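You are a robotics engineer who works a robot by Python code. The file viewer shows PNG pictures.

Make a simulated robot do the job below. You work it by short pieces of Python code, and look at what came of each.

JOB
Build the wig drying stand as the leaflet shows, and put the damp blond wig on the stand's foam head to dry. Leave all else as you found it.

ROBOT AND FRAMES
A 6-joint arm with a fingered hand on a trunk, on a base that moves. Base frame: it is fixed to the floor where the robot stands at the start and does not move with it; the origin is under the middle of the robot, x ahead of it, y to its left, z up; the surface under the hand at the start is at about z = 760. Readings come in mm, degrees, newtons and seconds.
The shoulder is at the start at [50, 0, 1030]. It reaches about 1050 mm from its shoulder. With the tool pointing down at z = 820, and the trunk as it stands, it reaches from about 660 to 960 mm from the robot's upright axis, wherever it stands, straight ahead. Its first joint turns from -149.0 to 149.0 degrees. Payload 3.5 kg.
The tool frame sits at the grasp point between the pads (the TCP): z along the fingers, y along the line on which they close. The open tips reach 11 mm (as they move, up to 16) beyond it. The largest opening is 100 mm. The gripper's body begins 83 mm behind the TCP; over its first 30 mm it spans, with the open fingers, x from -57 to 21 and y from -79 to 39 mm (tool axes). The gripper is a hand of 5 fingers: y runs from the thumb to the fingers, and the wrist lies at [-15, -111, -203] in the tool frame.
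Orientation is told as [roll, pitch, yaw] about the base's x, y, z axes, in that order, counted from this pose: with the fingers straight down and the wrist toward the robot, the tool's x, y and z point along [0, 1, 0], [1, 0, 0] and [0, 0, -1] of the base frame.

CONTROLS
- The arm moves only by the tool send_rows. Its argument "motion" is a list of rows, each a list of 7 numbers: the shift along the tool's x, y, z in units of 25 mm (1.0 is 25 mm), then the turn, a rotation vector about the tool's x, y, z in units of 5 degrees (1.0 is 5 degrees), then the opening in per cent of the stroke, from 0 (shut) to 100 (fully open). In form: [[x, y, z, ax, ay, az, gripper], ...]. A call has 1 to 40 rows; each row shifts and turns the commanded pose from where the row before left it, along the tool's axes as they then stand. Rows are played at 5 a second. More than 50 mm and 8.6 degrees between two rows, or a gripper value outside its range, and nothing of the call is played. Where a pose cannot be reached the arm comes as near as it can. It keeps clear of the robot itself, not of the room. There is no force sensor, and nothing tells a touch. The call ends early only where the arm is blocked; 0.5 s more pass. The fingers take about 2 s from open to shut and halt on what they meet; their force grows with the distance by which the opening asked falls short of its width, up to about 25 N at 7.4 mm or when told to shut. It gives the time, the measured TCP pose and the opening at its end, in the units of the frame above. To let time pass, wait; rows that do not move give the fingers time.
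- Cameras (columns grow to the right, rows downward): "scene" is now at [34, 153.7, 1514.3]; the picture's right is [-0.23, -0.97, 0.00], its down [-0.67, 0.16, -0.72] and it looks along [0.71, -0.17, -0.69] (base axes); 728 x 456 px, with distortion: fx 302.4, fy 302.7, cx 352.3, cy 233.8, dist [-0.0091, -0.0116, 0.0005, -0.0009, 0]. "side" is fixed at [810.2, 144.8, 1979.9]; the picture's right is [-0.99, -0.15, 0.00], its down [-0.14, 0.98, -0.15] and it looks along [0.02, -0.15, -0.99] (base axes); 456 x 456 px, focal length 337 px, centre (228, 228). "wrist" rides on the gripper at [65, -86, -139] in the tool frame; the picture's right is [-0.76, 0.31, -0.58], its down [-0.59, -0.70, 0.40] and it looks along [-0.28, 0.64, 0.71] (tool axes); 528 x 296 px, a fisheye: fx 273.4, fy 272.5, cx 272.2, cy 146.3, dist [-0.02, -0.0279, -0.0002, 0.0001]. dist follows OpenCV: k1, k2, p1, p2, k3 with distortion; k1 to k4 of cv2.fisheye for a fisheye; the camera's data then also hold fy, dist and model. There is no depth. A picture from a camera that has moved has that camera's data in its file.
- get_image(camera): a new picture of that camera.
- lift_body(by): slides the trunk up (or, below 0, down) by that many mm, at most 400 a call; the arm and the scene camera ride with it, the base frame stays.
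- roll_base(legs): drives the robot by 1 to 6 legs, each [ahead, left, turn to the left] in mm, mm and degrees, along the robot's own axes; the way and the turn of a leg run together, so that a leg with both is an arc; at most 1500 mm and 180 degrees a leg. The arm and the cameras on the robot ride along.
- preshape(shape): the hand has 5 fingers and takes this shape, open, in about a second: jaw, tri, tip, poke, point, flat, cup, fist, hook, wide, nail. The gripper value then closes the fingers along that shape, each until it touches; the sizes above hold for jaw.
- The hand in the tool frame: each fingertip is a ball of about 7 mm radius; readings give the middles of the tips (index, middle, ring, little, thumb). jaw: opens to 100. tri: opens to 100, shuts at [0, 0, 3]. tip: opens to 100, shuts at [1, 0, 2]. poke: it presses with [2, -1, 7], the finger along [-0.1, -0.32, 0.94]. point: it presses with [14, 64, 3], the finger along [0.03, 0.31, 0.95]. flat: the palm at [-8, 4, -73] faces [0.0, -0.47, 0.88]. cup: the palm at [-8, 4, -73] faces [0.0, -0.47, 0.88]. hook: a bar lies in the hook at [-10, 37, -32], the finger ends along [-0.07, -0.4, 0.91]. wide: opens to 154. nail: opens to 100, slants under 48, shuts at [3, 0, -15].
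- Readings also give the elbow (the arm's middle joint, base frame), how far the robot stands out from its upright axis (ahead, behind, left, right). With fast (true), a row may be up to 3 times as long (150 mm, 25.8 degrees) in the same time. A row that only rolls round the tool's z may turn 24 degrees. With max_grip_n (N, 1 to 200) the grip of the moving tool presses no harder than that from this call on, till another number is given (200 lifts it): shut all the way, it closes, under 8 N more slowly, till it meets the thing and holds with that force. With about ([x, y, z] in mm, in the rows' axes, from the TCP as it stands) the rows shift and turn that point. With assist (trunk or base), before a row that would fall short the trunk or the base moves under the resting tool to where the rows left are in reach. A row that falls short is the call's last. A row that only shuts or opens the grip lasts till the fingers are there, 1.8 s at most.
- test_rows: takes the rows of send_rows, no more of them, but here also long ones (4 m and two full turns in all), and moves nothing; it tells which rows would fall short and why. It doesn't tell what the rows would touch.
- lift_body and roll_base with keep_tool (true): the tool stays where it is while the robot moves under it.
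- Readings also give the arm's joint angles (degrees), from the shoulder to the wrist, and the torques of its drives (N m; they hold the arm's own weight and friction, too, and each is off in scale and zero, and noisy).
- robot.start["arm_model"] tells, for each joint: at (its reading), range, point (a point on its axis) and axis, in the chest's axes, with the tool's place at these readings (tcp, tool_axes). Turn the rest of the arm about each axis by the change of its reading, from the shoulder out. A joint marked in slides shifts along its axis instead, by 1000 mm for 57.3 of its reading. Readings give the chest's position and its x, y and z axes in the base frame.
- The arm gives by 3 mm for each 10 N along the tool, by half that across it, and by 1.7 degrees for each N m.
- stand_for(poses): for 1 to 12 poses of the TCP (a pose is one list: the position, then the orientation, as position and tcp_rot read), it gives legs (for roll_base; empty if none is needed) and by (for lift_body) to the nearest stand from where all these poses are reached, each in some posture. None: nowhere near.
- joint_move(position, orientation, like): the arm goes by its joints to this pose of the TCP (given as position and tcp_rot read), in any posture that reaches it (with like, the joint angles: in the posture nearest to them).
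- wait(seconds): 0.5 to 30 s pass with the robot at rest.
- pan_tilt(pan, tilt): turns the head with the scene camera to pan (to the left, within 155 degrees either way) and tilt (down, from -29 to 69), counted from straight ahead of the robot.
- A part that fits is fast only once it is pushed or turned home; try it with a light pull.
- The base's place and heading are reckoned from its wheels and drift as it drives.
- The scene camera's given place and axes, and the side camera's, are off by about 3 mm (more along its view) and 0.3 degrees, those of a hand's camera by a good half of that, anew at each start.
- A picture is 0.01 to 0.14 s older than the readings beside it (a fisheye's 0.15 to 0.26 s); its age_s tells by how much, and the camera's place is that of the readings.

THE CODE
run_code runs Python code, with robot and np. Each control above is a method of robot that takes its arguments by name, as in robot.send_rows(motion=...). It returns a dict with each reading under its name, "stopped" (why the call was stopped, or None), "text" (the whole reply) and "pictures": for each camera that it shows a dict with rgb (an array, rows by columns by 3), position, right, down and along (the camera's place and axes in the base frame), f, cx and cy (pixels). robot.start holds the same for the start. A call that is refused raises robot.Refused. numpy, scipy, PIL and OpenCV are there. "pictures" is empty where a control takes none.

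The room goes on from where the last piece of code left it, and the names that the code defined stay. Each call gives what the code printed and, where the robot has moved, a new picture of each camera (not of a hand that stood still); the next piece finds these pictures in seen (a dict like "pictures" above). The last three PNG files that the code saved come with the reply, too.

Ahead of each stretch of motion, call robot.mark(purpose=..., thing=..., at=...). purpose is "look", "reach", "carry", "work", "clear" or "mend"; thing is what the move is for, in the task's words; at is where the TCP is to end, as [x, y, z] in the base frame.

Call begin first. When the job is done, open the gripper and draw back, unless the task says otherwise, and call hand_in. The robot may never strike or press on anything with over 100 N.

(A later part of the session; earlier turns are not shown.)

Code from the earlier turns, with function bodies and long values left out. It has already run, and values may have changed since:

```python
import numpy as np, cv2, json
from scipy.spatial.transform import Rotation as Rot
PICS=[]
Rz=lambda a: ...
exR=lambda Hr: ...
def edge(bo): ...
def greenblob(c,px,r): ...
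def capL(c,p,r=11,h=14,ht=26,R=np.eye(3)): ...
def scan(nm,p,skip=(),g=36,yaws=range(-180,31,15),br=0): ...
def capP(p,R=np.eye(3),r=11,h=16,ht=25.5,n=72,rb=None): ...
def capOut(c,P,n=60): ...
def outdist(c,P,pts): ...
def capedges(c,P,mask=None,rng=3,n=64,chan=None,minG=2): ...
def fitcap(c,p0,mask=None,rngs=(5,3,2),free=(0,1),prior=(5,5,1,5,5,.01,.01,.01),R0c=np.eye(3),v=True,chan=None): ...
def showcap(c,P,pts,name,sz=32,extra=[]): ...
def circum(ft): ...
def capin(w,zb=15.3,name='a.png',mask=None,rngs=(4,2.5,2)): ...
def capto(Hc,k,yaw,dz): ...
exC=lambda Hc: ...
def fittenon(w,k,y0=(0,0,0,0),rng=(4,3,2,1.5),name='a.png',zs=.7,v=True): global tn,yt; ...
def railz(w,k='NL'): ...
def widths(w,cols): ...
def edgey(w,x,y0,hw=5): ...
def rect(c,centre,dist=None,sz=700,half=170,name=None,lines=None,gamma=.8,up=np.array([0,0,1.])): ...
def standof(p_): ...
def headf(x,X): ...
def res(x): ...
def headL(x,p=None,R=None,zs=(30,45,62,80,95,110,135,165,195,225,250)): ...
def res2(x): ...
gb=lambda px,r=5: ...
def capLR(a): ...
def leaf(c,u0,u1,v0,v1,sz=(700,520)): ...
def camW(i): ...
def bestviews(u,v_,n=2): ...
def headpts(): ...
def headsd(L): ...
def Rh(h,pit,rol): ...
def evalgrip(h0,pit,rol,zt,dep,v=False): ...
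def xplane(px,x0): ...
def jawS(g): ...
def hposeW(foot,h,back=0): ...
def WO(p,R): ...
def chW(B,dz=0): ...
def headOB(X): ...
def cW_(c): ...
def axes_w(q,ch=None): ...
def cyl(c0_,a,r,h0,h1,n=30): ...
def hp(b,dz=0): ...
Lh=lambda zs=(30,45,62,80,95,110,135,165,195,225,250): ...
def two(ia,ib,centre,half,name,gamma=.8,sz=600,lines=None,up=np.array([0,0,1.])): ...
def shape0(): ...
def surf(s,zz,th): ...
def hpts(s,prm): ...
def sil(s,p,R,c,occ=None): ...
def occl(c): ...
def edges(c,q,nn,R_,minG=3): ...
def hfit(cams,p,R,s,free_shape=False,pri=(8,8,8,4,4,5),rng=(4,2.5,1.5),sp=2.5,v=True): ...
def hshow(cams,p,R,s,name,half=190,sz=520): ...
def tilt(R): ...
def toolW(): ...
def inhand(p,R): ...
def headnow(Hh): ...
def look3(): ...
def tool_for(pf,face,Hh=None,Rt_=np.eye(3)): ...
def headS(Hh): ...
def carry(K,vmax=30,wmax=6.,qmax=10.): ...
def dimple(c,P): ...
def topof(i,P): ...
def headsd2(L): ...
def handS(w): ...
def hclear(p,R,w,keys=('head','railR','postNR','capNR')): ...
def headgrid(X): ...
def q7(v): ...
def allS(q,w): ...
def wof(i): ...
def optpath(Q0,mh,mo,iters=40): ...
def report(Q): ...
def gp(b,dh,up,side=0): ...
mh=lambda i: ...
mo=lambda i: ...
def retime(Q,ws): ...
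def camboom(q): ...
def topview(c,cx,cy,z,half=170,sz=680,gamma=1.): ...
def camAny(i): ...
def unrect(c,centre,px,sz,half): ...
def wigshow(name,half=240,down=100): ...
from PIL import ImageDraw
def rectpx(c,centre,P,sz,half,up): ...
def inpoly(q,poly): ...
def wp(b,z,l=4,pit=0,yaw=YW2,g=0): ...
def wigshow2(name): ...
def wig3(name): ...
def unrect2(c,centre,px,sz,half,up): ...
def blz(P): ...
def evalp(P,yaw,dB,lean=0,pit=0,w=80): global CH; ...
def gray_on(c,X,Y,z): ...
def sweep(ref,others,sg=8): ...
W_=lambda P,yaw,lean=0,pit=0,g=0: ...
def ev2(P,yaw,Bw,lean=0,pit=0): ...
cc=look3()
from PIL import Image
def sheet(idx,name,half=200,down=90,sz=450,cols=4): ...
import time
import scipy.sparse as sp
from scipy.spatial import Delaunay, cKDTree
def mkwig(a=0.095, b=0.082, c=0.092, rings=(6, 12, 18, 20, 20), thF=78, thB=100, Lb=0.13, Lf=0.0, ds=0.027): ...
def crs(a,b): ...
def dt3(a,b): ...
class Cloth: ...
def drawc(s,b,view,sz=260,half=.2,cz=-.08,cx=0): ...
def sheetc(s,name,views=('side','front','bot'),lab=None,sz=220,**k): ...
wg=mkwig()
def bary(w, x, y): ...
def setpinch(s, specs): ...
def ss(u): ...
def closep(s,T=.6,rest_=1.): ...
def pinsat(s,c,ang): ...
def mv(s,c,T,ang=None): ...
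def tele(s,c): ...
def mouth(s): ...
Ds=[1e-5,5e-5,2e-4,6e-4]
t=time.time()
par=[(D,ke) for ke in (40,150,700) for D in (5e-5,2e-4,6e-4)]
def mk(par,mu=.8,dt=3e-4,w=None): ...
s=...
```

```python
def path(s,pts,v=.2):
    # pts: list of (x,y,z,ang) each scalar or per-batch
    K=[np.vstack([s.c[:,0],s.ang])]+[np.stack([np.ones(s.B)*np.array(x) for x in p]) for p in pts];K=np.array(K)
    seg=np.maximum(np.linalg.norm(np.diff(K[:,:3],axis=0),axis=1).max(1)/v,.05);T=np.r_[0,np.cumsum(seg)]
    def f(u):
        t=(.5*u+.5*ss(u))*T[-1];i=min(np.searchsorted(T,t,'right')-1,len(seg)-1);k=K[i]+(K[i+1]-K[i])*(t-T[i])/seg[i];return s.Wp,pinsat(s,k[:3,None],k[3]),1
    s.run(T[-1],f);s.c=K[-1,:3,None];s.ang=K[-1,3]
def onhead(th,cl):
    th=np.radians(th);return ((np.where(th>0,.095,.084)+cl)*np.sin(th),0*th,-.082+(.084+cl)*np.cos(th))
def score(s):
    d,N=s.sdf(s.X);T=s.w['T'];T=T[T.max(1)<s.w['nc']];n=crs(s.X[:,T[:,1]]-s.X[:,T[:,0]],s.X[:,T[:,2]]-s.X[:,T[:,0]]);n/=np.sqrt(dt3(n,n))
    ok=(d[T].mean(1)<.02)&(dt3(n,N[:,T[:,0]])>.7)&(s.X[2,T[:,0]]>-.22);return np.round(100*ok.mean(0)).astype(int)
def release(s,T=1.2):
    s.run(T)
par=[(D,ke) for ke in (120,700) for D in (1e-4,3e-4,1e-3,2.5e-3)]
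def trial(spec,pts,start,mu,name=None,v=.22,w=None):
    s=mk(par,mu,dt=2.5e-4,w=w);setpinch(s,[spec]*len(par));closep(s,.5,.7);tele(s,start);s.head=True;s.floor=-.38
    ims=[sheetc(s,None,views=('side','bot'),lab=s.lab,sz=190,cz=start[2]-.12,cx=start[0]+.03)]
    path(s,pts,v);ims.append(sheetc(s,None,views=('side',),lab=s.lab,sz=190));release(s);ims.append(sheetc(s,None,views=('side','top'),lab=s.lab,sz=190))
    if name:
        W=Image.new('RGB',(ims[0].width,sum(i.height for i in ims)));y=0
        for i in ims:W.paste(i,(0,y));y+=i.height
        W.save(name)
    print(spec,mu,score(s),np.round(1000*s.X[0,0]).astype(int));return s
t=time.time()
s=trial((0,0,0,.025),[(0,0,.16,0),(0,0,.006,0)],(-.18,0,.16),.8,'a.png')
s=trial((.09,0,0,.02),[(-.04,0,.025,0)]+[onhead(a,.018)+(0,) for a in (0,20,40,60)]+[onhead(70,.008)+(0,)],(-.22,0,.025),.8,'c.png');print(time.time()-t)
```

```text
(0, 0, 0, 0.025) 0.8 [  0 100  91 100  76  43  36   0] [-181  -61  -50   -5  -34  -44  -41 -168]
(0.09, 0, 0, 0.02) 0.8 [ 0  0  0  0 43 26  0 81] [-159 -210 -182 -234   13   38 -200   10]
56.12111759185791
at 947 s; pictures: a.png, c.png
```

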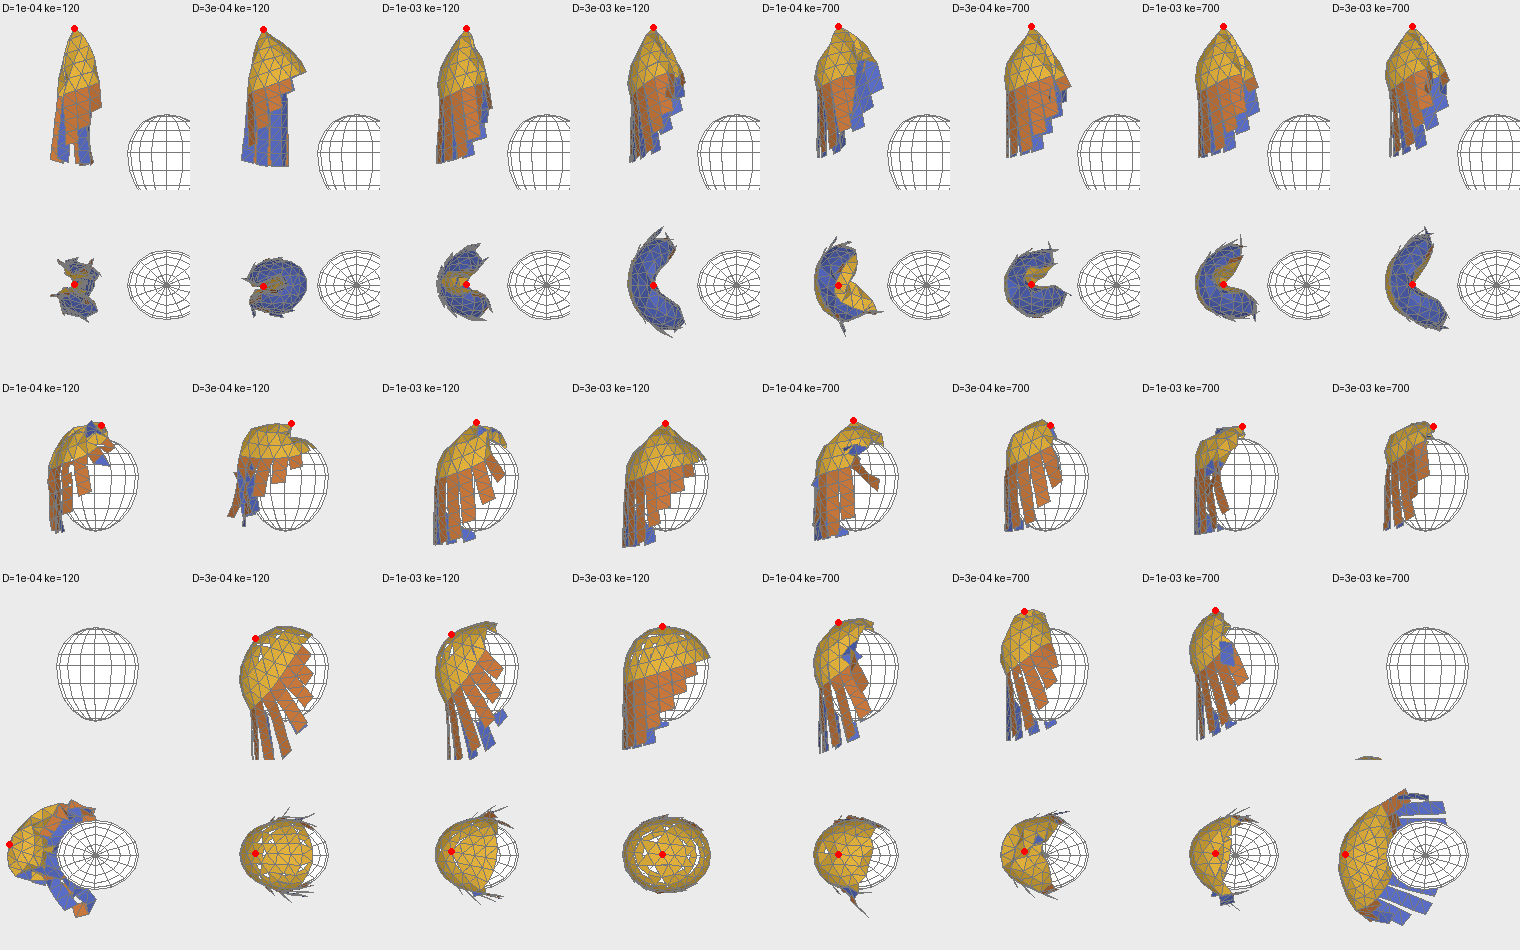

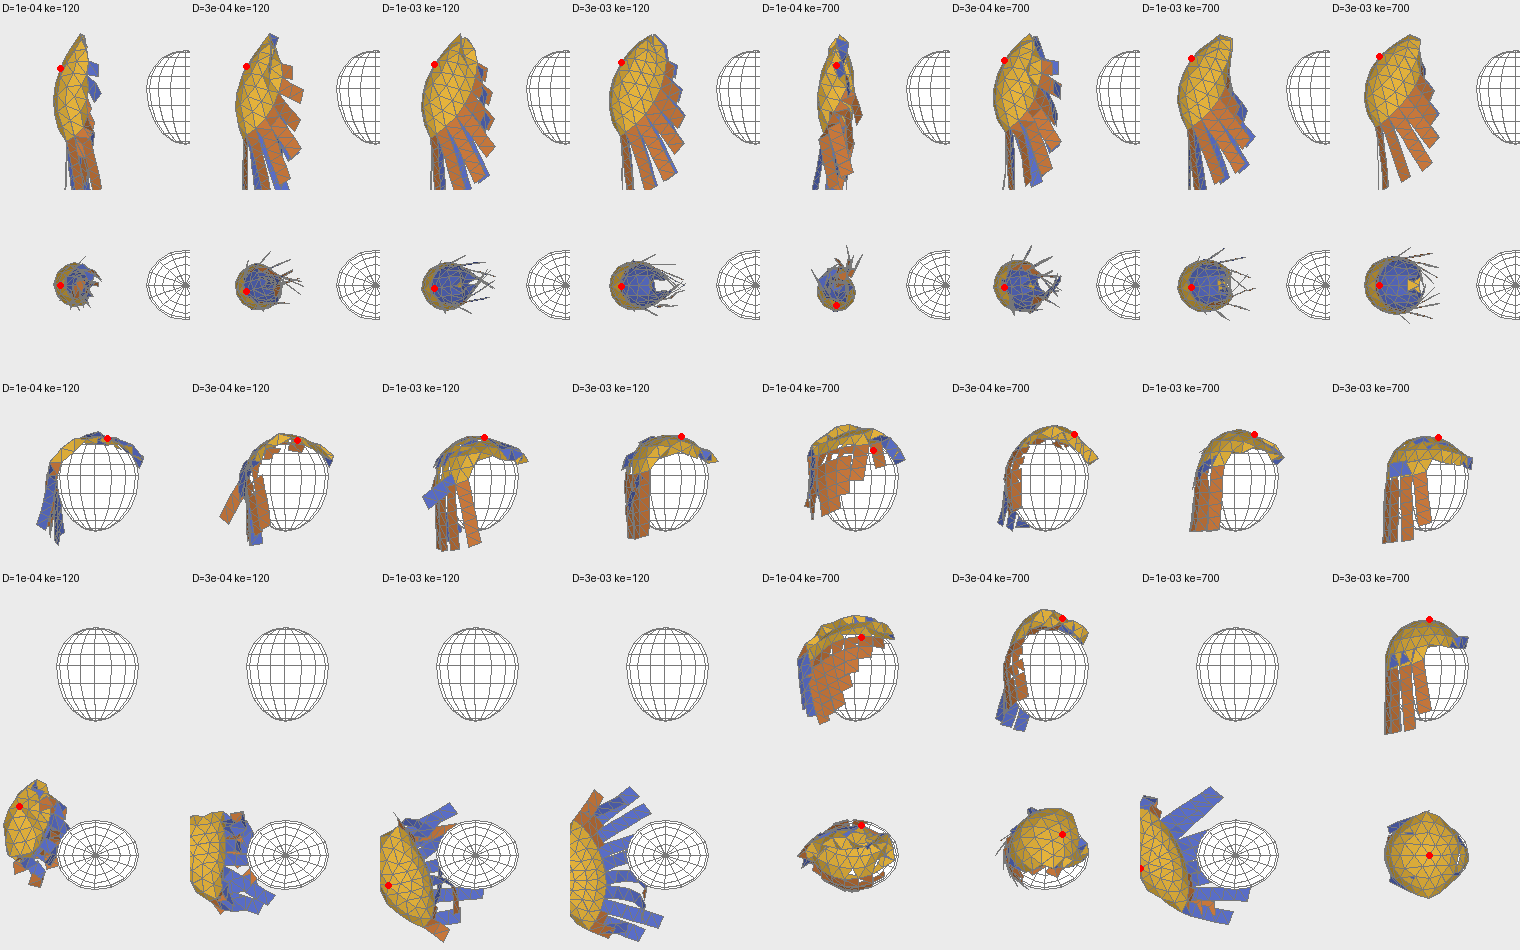

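```python
W=Image.new('RGB',(1584,888))
for j,i in enumerate([413,416,419,426]):
    W.paste(Image.fromarray(PICS[i]['rgb']).resize((792,444),Image.BICUBIC),((j%2)*792,(j//2)*444))
W.save('a.png')
W=Image.new('RGB',(1800,600))
W.paste(topview(cW_(PICS[409]),880,20,790,half=220,sz=600),(0,0))
W.paste(rect(PICS[384],np.array(PICS[384]['st']['position'])-[0,0,110],sz=600,half=170),(600,0))
W.paste(rect(PICS[445],np.array(PICS[445]['st']['position'])-[0,0,130],sz=600,half=170),(1200,0))
W.save('c.png')
```

```text
at 947 s; pictures: a.png, c.png
```

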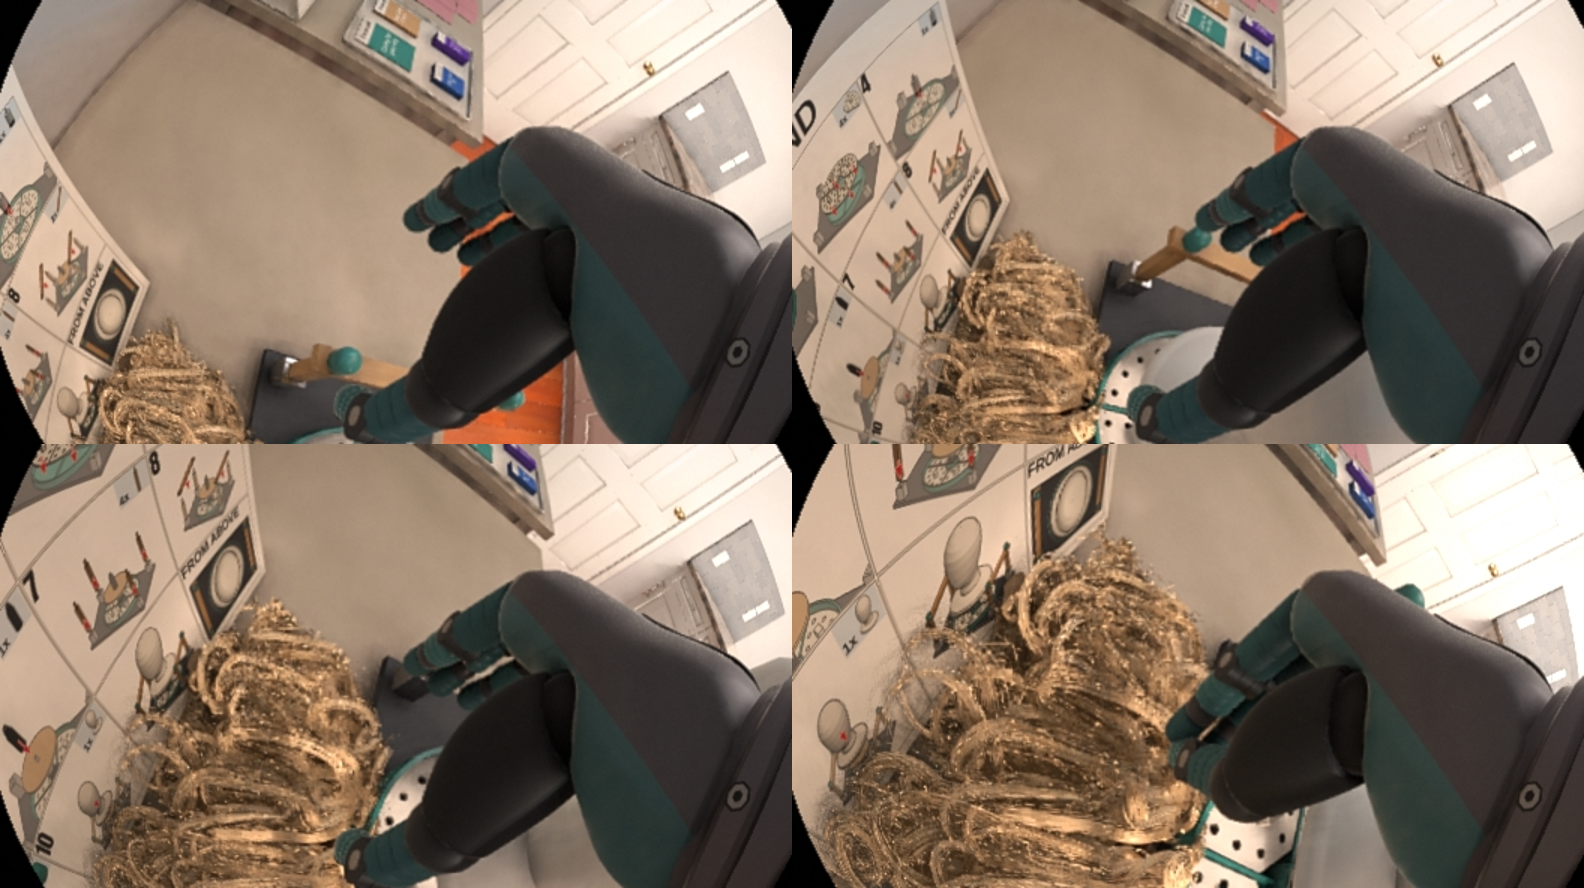

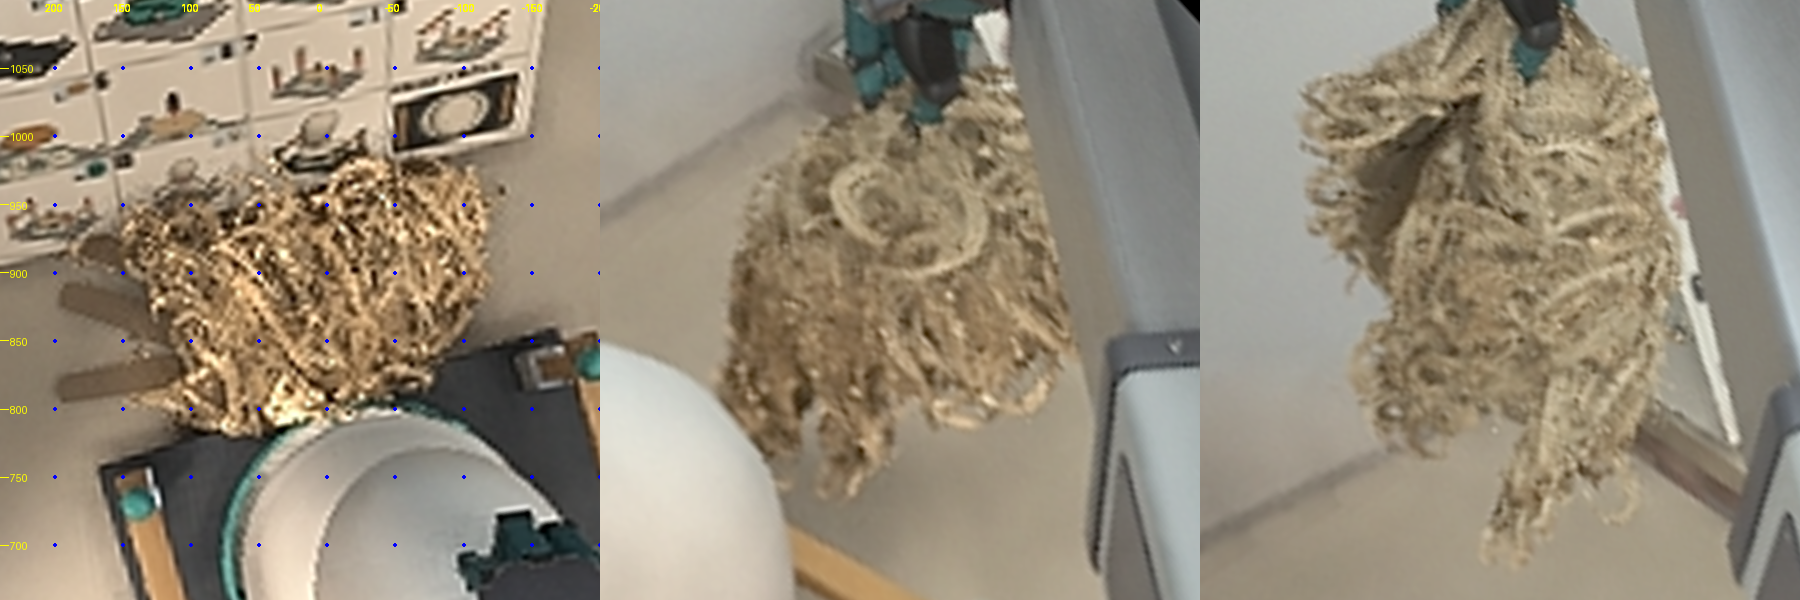

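```python
wg2=mkwig(rings=(20,20,20,20,20))
def pins5(s,k):
    r=s.rel;ca,sa=np.cos(np.radians(k[3])),np.sin(np.radians(k[3]));cy,sy=np.cos(np.radians(k[4])),np.sin(np.radians(k[4]));x=ca*r[0]+sa*r[2];z=-sa*r[0]+ca*r[2]
    return (k[:3,None]+np.stack([cy*x-sy*r[1],sy*x+cy*r[1],z])).astype(np.float32)
def keyf(keys):
    K=np.array([list(k)+[0]*(6-len(k)) for k in keys],float)
    return lambda t:np.stack([np.interp(t,K[:,0],K[:,j]) for j in range(1,6)])
def batch(w,pars,strats,T,name=None,show=None):
    combos=[(st,p) for st in strats for p in pars];s=Cloth(w,[p[0] for _,p in combos],[p[2] for _,p in combos],dt=4e-4);s.ke=np.array([p[1] for _,p in combos],np.float32)
    setpinch(s,[st['pinch'] for st,_ in combos]);closep(s,.4,.6);ts=np.linspace(0,T,int(T/.002)+1)
    TR=np.stack([gaussian_filter1d(st['f'](ts),40,axis=1,mode='nearest') for st,_ in combos],2);tele(s,TR[:3,0].T);s.head=True;s.floor=-.38;X0=s.X.copy()
    s.run(T,lambda u:(s.Wp,pins5(s,TR[:,int(round(u*(len(ts)-1)))]),1));X1=s.X.copy();s.run(1.2);sc=score(s).reshape(len(strats),-1);px=np.round(1000*s.X[0,0]).astype(int).reshape(len(strats),-1)
    for st,a,b in zip(strats,sc,px):print(f"{st['n']:28s}",a,' mean',int(a.mean()),' pole x',b)
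    s.snap=[X0,X1,s.X.copy()];s.lab=[f"{st['n'][:14]} {p[0]:.0e} {p[2]}" for st,p in combos];return s
def snaps(s,bs,name,sz=150):
    W=Image.new('RGB',(len(bs)*sz,5*sz));Xk=s.X
    for i,b in enumerate(bs):
        for j,(k,v) in enumerate([(0,'bot'),(1,'side'),(1,'top'),(2,'side'),(2,'top')]):
            s.X=s.snap[k];im=drawc(s,b,v,sz=sz,half=.17,cx=float(s.X[0,0,b]) if k==0 else 0)
            if j==0:ImageDraw.Draw(im).text((2,2),s.lab[b],fill=(0,0,0))
            W.paste(im,(i*sz,j*sz))
    s.X=Xk;W.save(name)
from scipy.ndimage import gaussian_filter1d
pars=[(D,700,mu) for D in (4e-5,1.5e-4,4e-4) for mu in (.5,1.)]
plain=keyf([(0,-.16,0,.17),(.9,0,0,.17),(1.2,0,0,.17),(2.8,0,0,.006),(3.2,.02,0,.004)])
strats=[dict(n=f'plain {p}',pinch=p,f=plain) for p in [(0,0,0,.02),(0,0,90,.02),(-.025,0,0,.02),(-.025,0,90,.02)]]
t=time.time();s=batch(wg,pars,strats,3.3);print(time.time()-t);snaps(s,range(12),'a.png');snaps(s,range(12,24),'c.png')
```

```text
plain (0, 0, 0, 0.02)        [48 44 89 58 71 40]  mean 58  pole x [20 13 11 20 13 13]
plain (0, 0, 90, 0.02)       [  0   0  94   3 100 100]  mean 49  pole x [-139 -135   -2    2    7    3]
plain (-0.025, 0, 0, 0.02)   [ 0 20 52 80 55 39]  mean 41  pole x [211  26  -8 -33  46  32]
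plain (-0.025, 0, 90, 0.02)  [100  40 100 100 100 100]  mean 90  pole x [32 22 33 31 33 32]
44.08779811859131
at 947 s; pictures: a.png, c.png
```

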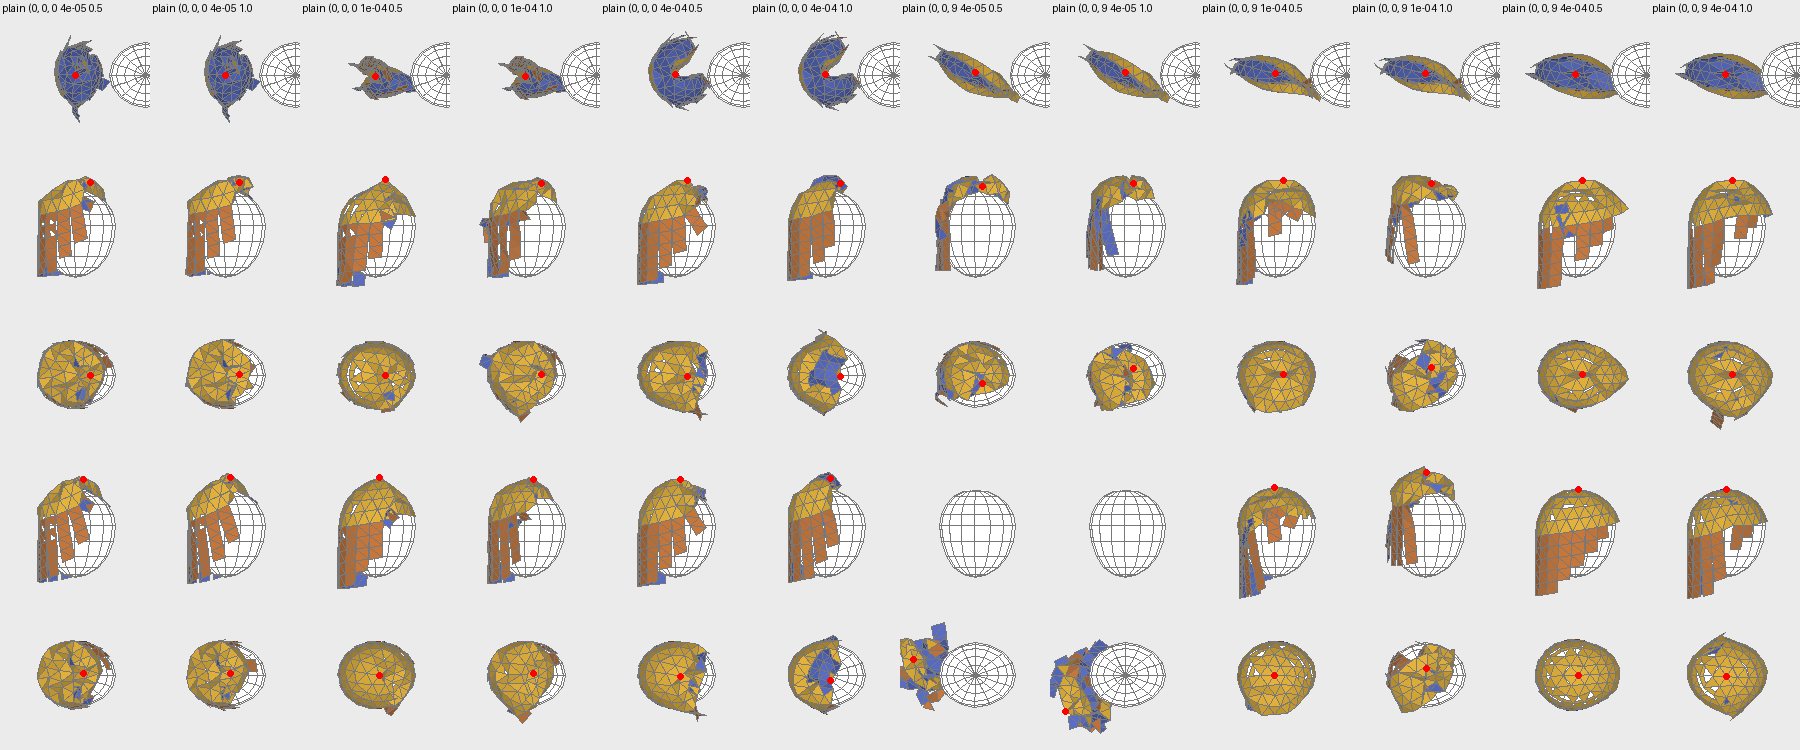

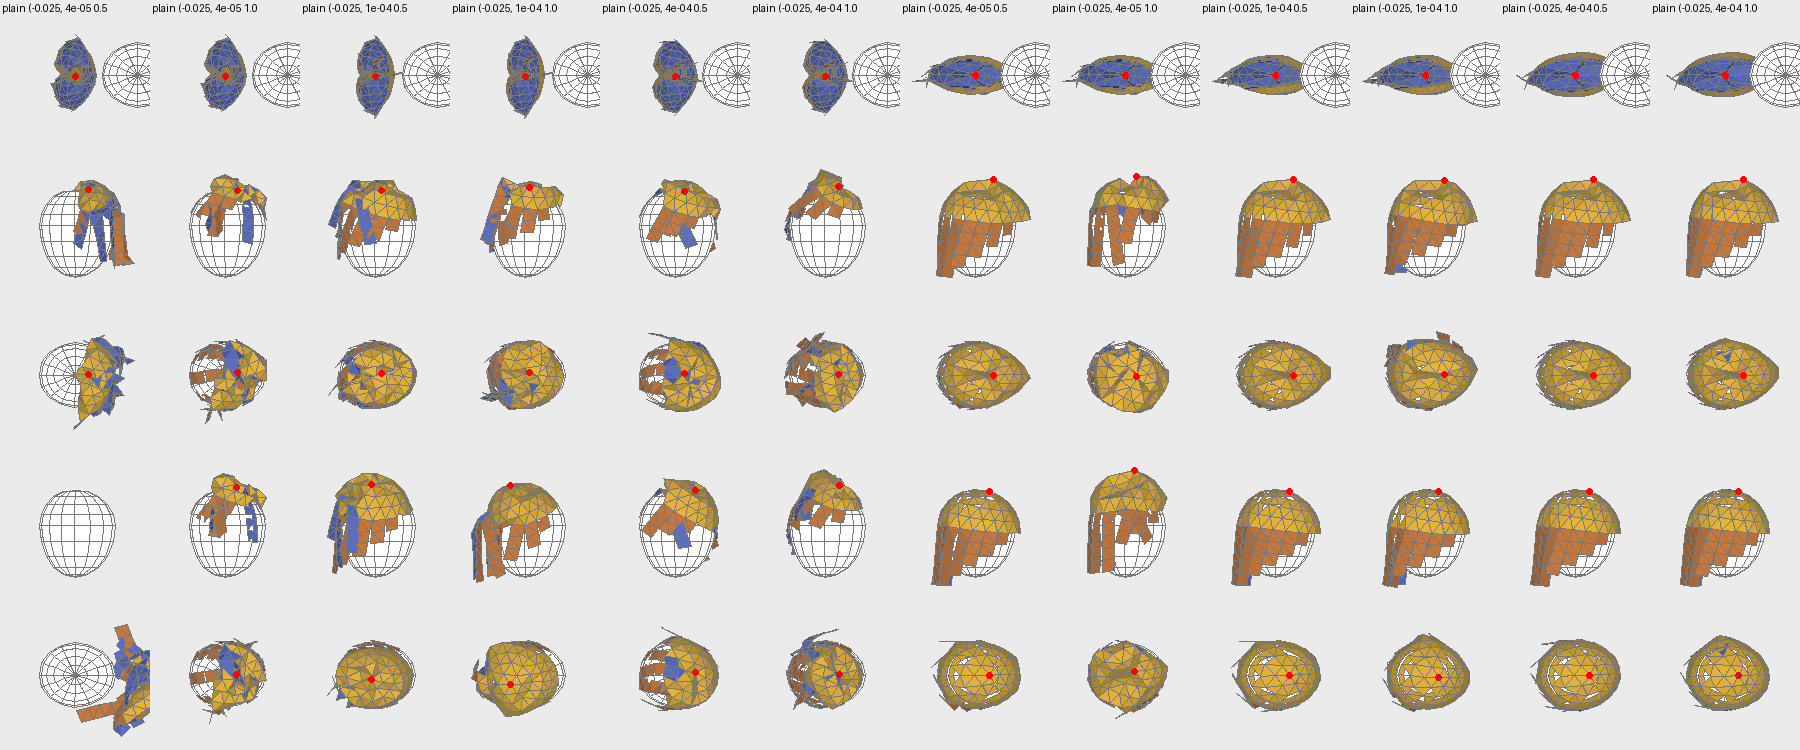

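```python
strats=[dict(n=f'plain {p}',pinch=p,f=plain) for p in [(-.045,0,90,.02),(-.025,0,90,.032),(-.025,.012,90,.02),(-.025,0,70,.02)]]
t=time.time();s=batch(wg,pars,strats,3.3);print(time.time()-t);snaps(s,range(0,24,2),'a.png')
strats=[dict(n=f'plain {p}',pinch=p,f=plain) for p in [(0,0,0,.02),(0,0,90,.02),(-.025,0,90,.02),(-.045,0,90,.025)]]
t=time.time();s=batch(wg2,pars,strats,3.3);print(time.time()-t);snaps(s,range(0,24,2),'c.png')
```

```text
plain (-0.045, 0, 90, 0.02)  [100   9 100  55 100  23]  mean 64  pole x [52 57 52 54 52 48]
plain (-0.025, 0, 90, 0.032) [ 36  20  35  16 100  19]  mean 37  pole x [29 13 34  2 27 24]
plain (-0.025, 0.012, 90, 0.02) [ 0 20 43 11  0  9]  mean 13  pole x [-141   -9   16  -17   15   23]
plain (-0.025, 0, 70, 0.02)  [77 17 84 43 89 17]  mean 54  pole x [31 32 35 31 24 31]
42.43920707702637
plain (0, 0, 0, 0.02)        [ 57  16 100  26  96 100]  mean 65  pole x [ 15  12 -78 -26   1  -5]
plain (0, 0, 90, 0.02)       [  0  21  94  24 100  21]  mean 43  pole x [-93 -19   2 -11   5   1]
plain (-0.025, 0, 90, 0.02)  [ 53  32 100   8 100 100]  mean 65  pole x [-11  12  34  35  31  31]
plain (-0.045, 0, 90, 0.025) [41 33 37 19  0 28]  mean 26  pole x [ 56  52  36  24 108  45]
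32.67399263381958
at 947 s; pictures: a.png, c.png
```

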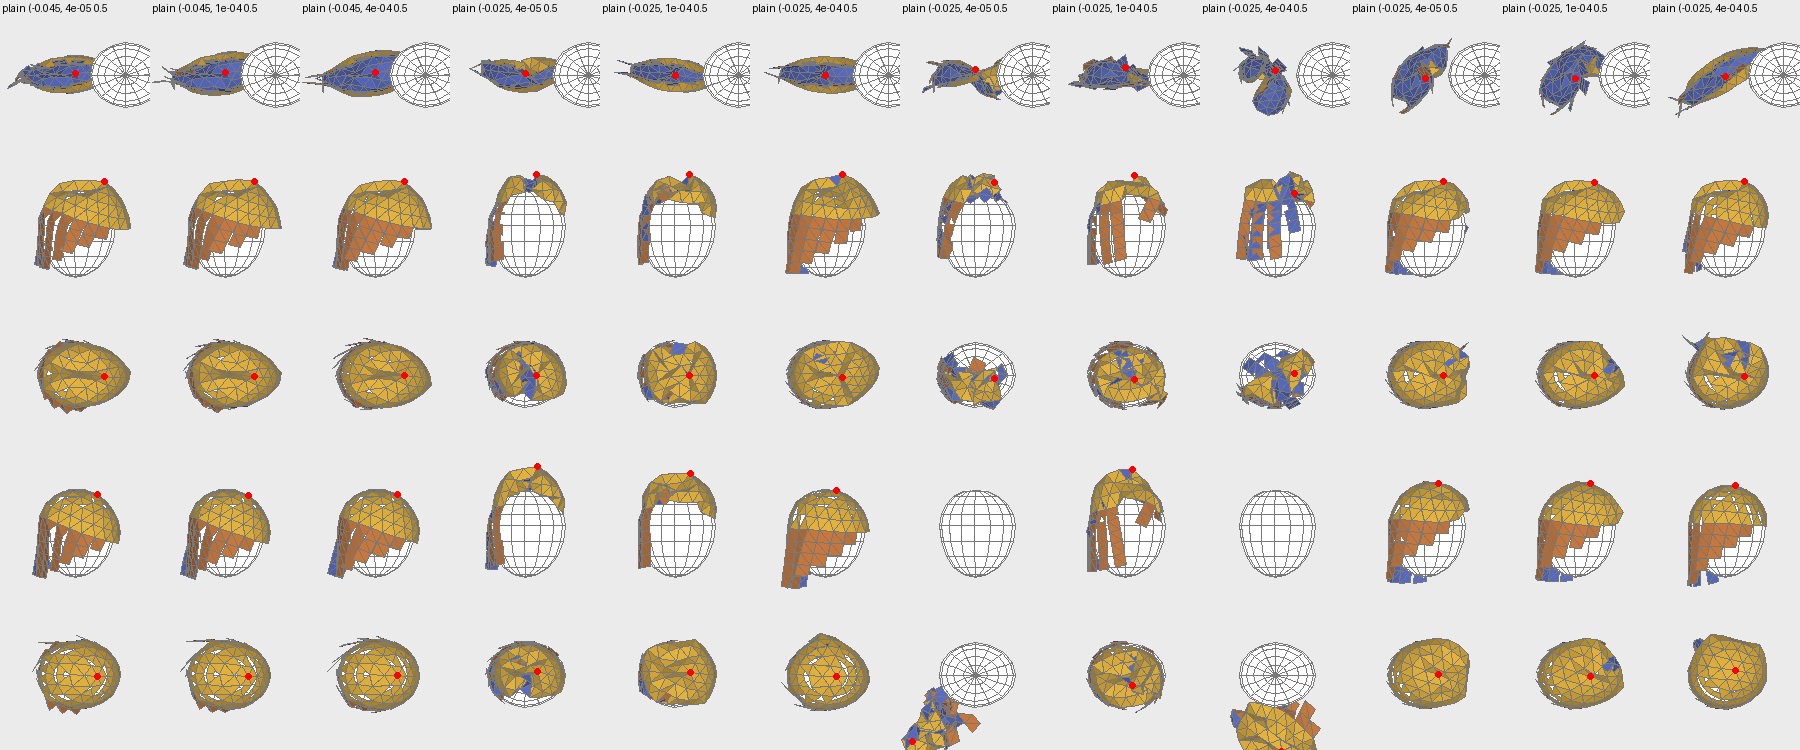

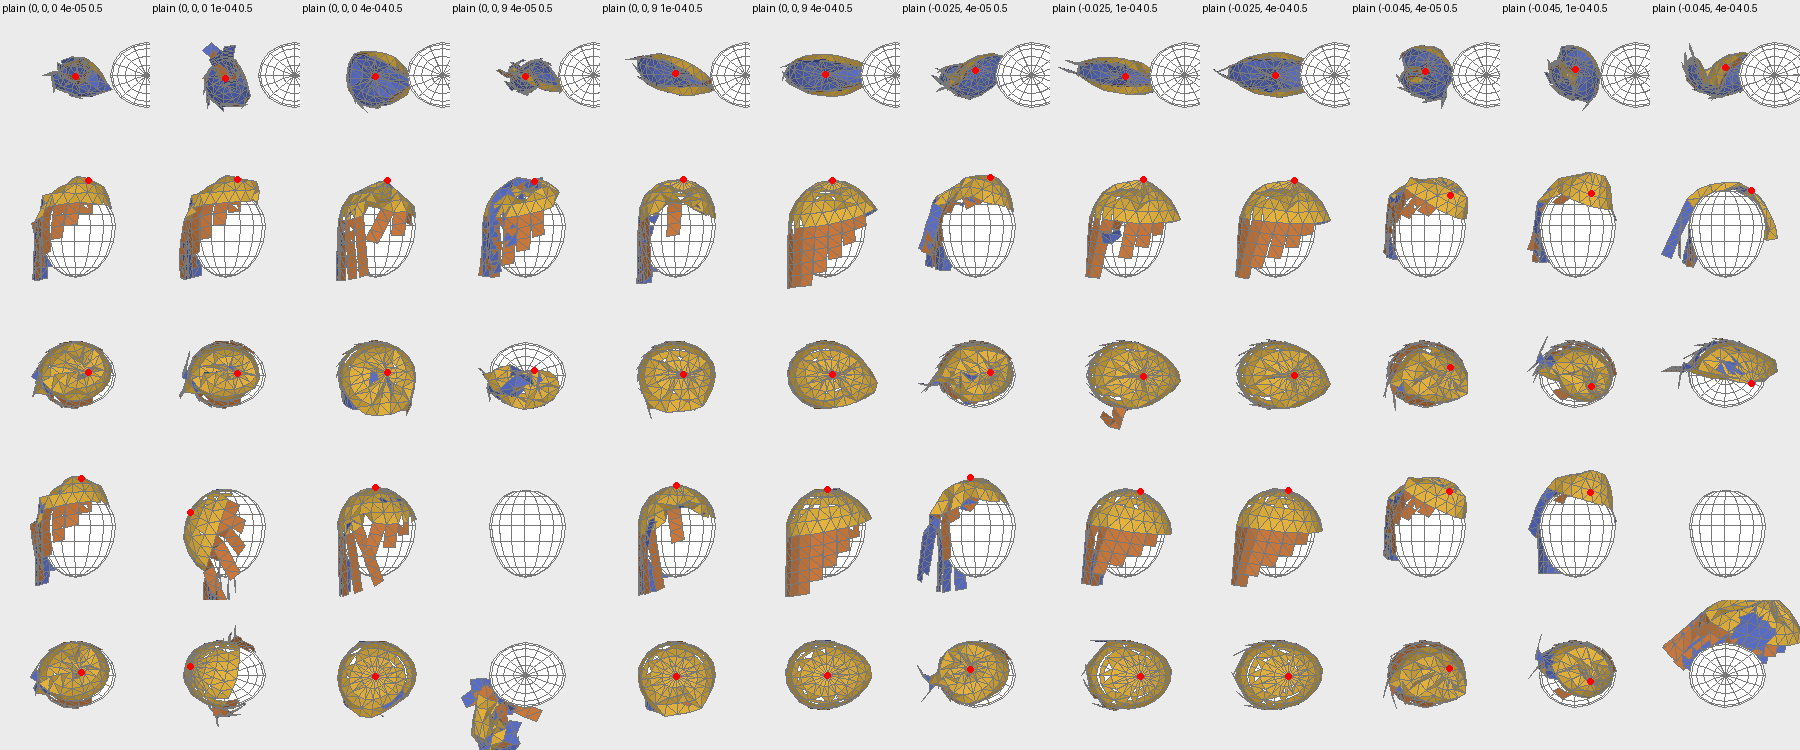

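```python
def wig_(kind,amp,per,z0=.13,z1=.02,T1=3.6):
    base=keyf([(0,-.16,0,.17),(.9,0,0,.17),(1.2,0,0,z0),(1.2+T1,0,0,z1),(1.6+T1,.01,0,.004)])
    def f(t):
        k=base(t);u=np.clip((t-1.2)/T1,0,1);env=np.clip(u/.08,0,1)*np.clip((1-u)/.12,0,1);ph=2*np.pi*(t-1.2)/per
        if kind=='orbit':k[0]+=amp*env*np.sin(ph);k[1]+=amp*env*np.cos(ph)
        if kind=='twist':k[4]+=amp*env*np.sin(ph)
        if kind=='lat':k[1]+=amp*env*np.sin(ph)
        if kind=='fb':k[0]+=amp*env*np.sin(ph)
        if kind=='pump':k[2]+=amp*env*np.sin(ph)
        return k
    return f
pars=[(D,700,mu) for D in (8e-5,3e-4) for mu in (.5,1.)]
PIN=[(0,0,0,.025),(-.02,.012,90,.02),(-.02,0,90,.03)]
def study(fs,T,w=wg,PIN=PIN):
    strats=[dict(n=f'{n} {i}',pinch=p,f=f) for n,f in fs.items() for i,p in enumerate(PIN)];t=time.time();s=batch(w,pars,strats,T);print(time.time()-t);return s
s=study({'none':wig_('',0,1),'orbit35':wig_('orbit',.035,1.2),'twist40':wig_('twist',40,1.2)},5.3)
```

```text
none 0                       [ 57  45 100  86]  mean 72  pole x [-16 -48 -92 -57]
none 1                       [0 0 0 4]  mean 1  pole x [-60  54  25 -27]
none 2                       [  0  26 100  11]  mean 34  pole x [ 5 -7 19 12]
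orbit35 0                    [100  46  52  40]  mean 59  pole x [-40  -5  -2 -56]
orbit35 1                    [0 0 0 0]  mean 0  pole x [   4 -101 -205  -22]
orbit35 2                    [100   0 100  95]  mean 73  pole x [ -12 -174   17    6]
twist40 0                    [42 41 36 46]  mean 41  pole x [ 12  -6 -12 -17]
twist40 1                    [0 0 0 0]  mean 0  pole x [-145   73 -147  -34]
twist40 2                    [  0  22 100  47]  mean 42  pole x [-50   9  17  14]
53.27014374732971
at 947 s; pictures: none, as the robot has not moved
```

```python
s2=study({'lat40':wig_('lat',.04,1.2),'fb40':wig_('fb',.04,1.2),'pump25':wig_('pump',.025,.9)},5.3)
```

```text
lat40 0                      [55 42 47 54]  mean 49  pole x [ -2  22 -27 -13]
lat40 1                      [5 7 0 0]  mean 3  pole x [17 19 63 42]
lat40 2                      [100  27 100  34]  mean 65  pole x [-8  8 19 21]
fb40 0                       [ 64  55 100  97]  mean 79  pole x [-41   1 -20 -24]
fb40 1                       [0 0 0 0]  mean 0  pole x [-113   21 -208  -35]
fb40 2                       [100  42 100  56]  mean 74  pole x [-23  -6  19  18]
pump25 0                     [54 98 44 58]  mean 63  pole x [  7 -64   5  13]
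pump25 1                     [5 7 0 0]  mean 3  pole x [  21   -4 -263  -71]
pump25 2                     [  0  22 100  22]  mean 36  pole x [-161   19   19    5]
58.54356408119202
at 947 s; pictures: none, as the robot has not moved
```

```python
def drawcam(s,b,c,Rw,pw,centre,sz=300,half=200,up=np.array([0,0,1.])):
    X=(s.X[:,:,b].T-s.c[:,0,b])*1000@Rw.T+pw;T=s.w['T'];o=np.array(c['position']);a=centre-o;D=np.linalg.norm(a);a=a/D;r_=np.cross(a,up);r_/=np.linalg.norm(r_);dn=np.cross(a,r_)
    def P(Y):l=Y-o;k=D/(l@a);return np.c_[((l@r_)*k+half)/(2*half)*sz,((l@dn)*k+half)/(2*half)*sz]
    im=Image.new('RGB',(sz,sz),(235,235,235));d=ImageDraw.Draw(im);pol=[]
    for t in T:
        nn=np.cross(X[t[1]]-X[t[0]],X[t[2]]-X[t[0]]);nn/=np.linalg.norm(nn)+1e-12;k=-nn@a;col=((230,180,60) if t.max()<s.w['nc'] else (200,120,60)) if k>0 else (90,110,200)
        pol.append((-X[t].mean(0)@a,P(X[t]),tuple(int(v*(.5+.5*abs(k))) for v in col)))
    for _,q,col in sorted(pol,key=lambda t:t[0]):d.polygon([tuple(p) for p in q],fill=col,outline=(120,120,120))
    for q,cl in ((P(X[:1])[0],(255,0,0)),(P(pw[None])[0],(0,160,0))):d.ellipse([q[0]-3,q[1]-3,q[0]+3,q[1]+3],fill=cl)
    return im
angs=[0,35,70];sp_=[(.05*np.cos(np.radians(a)),.05*np.sin(np.radians(a)),a+90,.035) for a in angs]
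combos=[(a,p,D) for a,p in zip(angs,sp_) for D in (8e-5,3e-4)]
s=Cloth(wg,[c[2] for c in combos],[.8]*len(combos),ke=700);setpinch(s,[c[1] for c in combos]);closep(s,.6,1.5)
pw=toolW()[0];cen=pw-[0,0,130]
c445=cW_(PICS[445]) if False else None
W=Image.new('RGB',(260*7,520))
for k in (0,1):
    up=np.array([1.,0,0]) if k else np.array([0,0,1.])
    W.paste(rect(cc[k],cen,sz=260,half=200,up=up),(0,260*k))
    for b,(a,p,D) in enumerate(combos):W.paste(drawcam(s,b,cc[k],Rz(100-a),pw,cen,sz=260,up=up),(260*(b+1),260*k))
W.save('a.png')
```

```text
at 947 s; pictures: a.png
```

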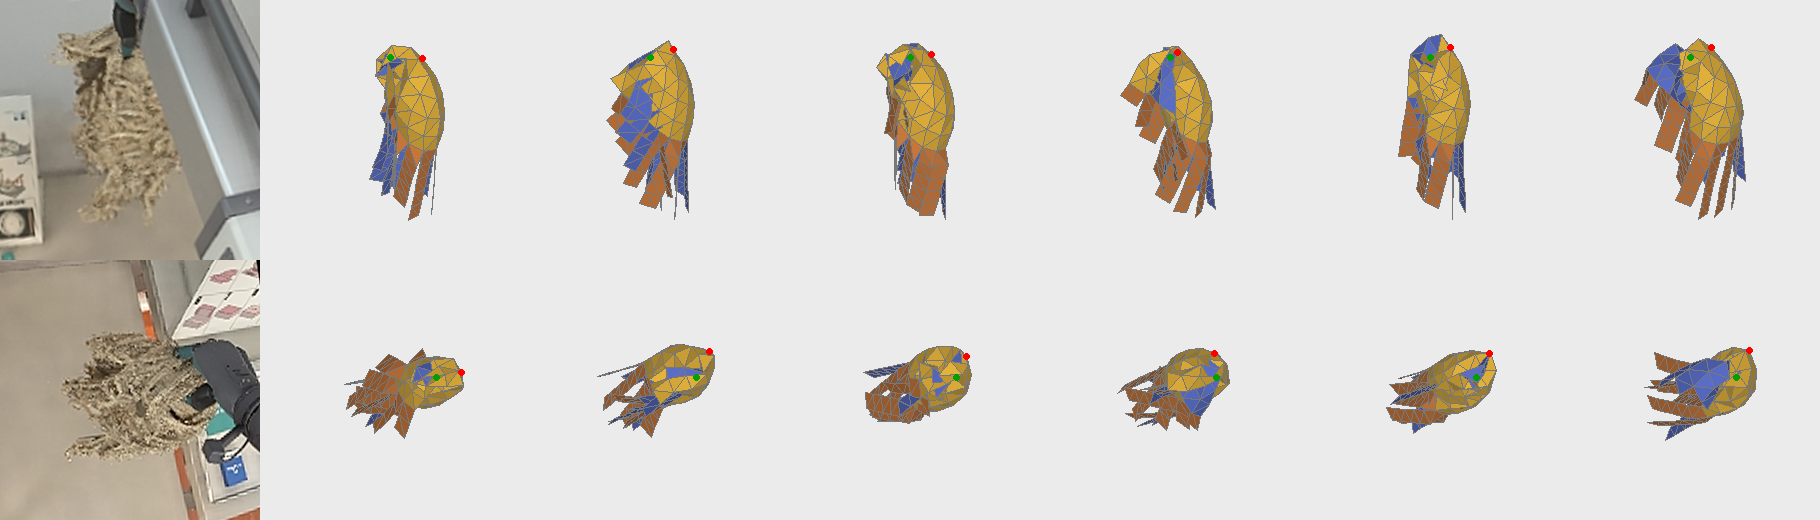

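```python
def lay(strats,T,name,w=wg):
    combos=[(st,a,D,mu) for st in strats for a,D,mu in [(0,1.5e-4,.6),(0,5e-4,1.),(35,1.5e-4,1.),(35,5e-4,.6),(70,1.5e-4,.6),(70,5e-4,1.)]]
    s=Cloth(w,[c[2] for c in combos],[c[3] for c in combos],ke=700);setpinch(s,[(.05*np.cos(np.radians(a)),.05*np.sin(np.radians(a)),a+90,.03) for _,a,_,_ in combos]);closep(s,.5,.8)
    ts=np.linspace(0,T,int(T/.002)+1);TR=[]
    for st,a,_,_ in combos:
        k=gaussian_filter1d(st['f'](ts),40,axis=1,mode='nearest');k[:2]=Rz(a)[:2,:2]@k[:2];TR.append(k)
    TR=np.stack(TR,2);tele(s,TR[:3,0].T);s.floor=0
    s.run(T,lambda u:(s.Wp,pins5(s,TR[:,int(round(u*(len(ts)-1)))]),1));X1=s.X.copy();s.run(1.2)
    r=s.X[:,w['rim']];ar=.5*(r[0]*np.roll(r[1],-1,0)-r[1]*np.roll(r[0],-1,0)).sum(0)/(np.pi*.093*.081)
    for i,st in enumerate(strats):print(st['n'],'pole z',np.round(1000*s.X[2,0,6*i:6*i+6]).astype(int),'rim area%',np.round(100*ar[6*i:6*i+6]).astype(int))
    sz=150;W=Image.new('RGB',(12*sz,2*sz*((s.B+11)//12)));X2=s.X
    for b in range(s.B):
        for j,X in enumerate((X1,X2)):s.X=X;W.paste(drawc(s,b,'top',sz=sz,half=.22,cx=-.06),((b%12)*sz,(2*(b//12)+j)*sz))
    s.X=X2;W.save(name);return s
strats=[dict(n='straight',f=keyf([(0,0,0,.32),(2.4,0,0,.08),(3,0,0,.08)])),
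        dict(n='drag180',f=keyf([(0,-.18,0,.32),(.4,-.18,0,.27),(2.4,0,0,.09),(3,0,0,.08)])),
        dict(n='drag300',f=keyf([(0,-.3,0,.32),(.4,-.3,0,.27),(1.8,-.1,0,.11),(2.6,0,0,.08),(3,0,0,.08)])),
        dict(n='drag+back',f=keyf([(0,-.15,0,.32),(.4,-.15,0,.27),(2.,.05,0,.11),(2.6,0,0,.07),(3,0,0,.07)]))]
s=lay(strats,3.,'a.png')
```

```text
straight pole z [101 116  89 106  85 102] rim area% [25 56 41 69  8 56]
drag180 pole z [ 89 107  21  23  28  59] rim area% [13 63  0  3 17 22]
drag300 pole z [74 82 47 76 81 85] rim area% [ 6 16 12 27 13 24]
drag+back pole z [ 43 103  99  38  88 113] rim area% [ 3 76 28 16 11 62]
at 947 s; pictures: a.png
```

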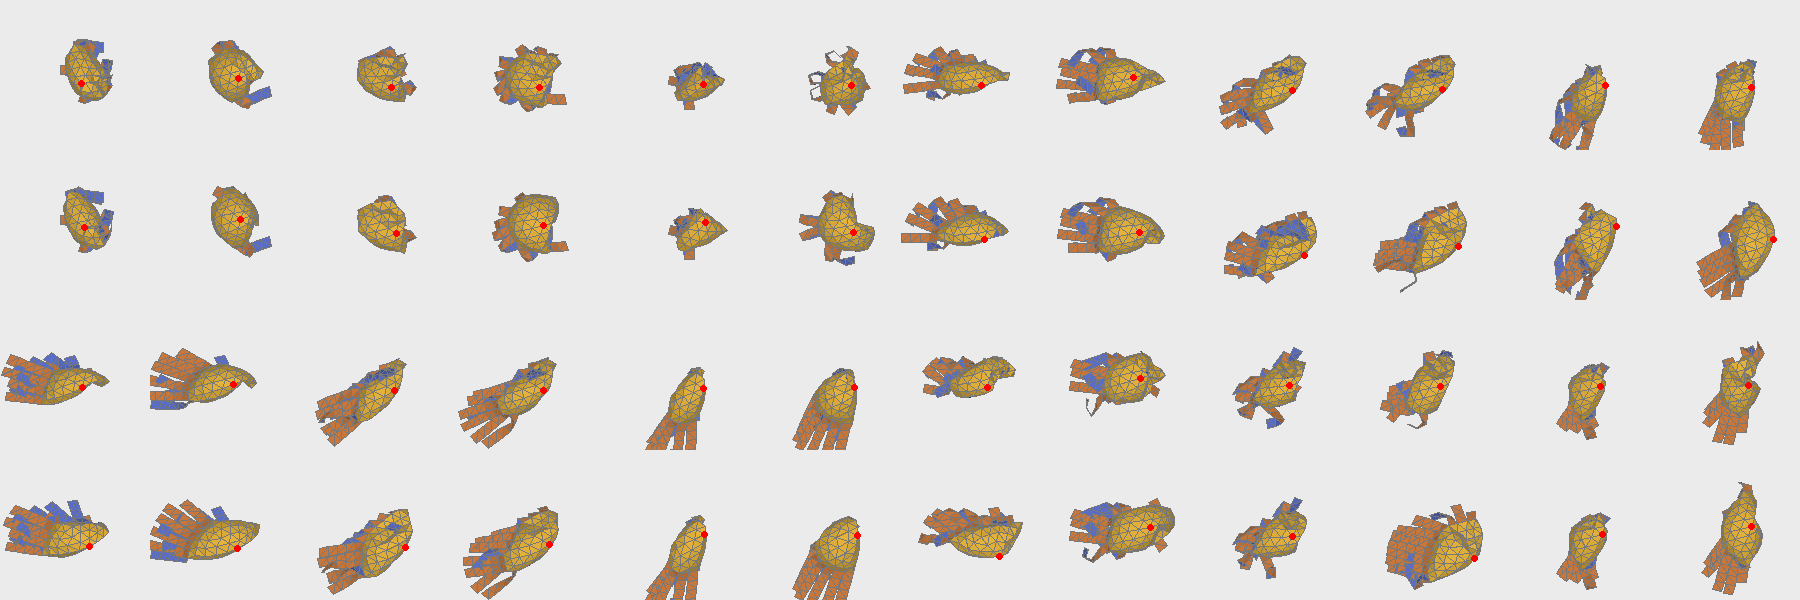

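```python
def hood(z0,xe,amp=0,per=1.2,zend=None):
    base=keyf([(0,-.2,0,z0),(1.,0,0,z0),(1.6,.03,0,z0-.02),(4.,xe,0,-.005),(4.4,xe+.005,0,-.015)])
    def f(t):
        k=base(t);u=np.clip((t-1.2)/2.8,0,1);env=np.clip(u/.08,0,1)*np.clip((1-u)/.3,0,1);k[0]+=amp*env*np.sin(2*np.pi*(t-1.2)/per);return k
    return f
pars=[(D,700,mu) for D in (1.5e-4,5e-4) for mu in (.5,1.)]
PINc=[(.05,0,90,.03),(.05,0,90,.042),(.045,.02,115,.035)]
s=study({'hood100':hood(.10,.055),'hood150':hood(.15,.055),'hood120fb':hood(.12,.055,.035)},4.5,PIN=PINc);snaps(s,range(0,36,3),'a.png')
```

```text
hood100 0                    [ 0 14  0 31]  mean 11  pole x [-205   21 -206   13]
hood100 1                    [ 0  5  0 49]  mean 13  pole x [-161   -8  -92   35]
hood100 2                    [0 0 0 0]  mean 0  pole x [-148 -147 -143 -218]
hood150 0                    [ 0 20 33 43]  mean 24  pole x [-210   29    1    8]
hood150 1                    [ 0  6  0 23]  mean 7  pole x [-129    1  -79   23]
hood150 2                    [0 2 0 8]  mean 2  pole x [-155   26 -179    2]
hood120fb 0                  [ 0 20  0 34]  mean 13  pole x [-207   27 -192   -8]
hood120fb 1                  [ 0  5  0 47]  mean 13  pole x [-182   -6  -27  -20]
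hood120fb 2                  [0 4 0 8]  mean 3  pole x [-177   32 -194   12]
47.887619495391846
at 947 s; pictures: a.png
```

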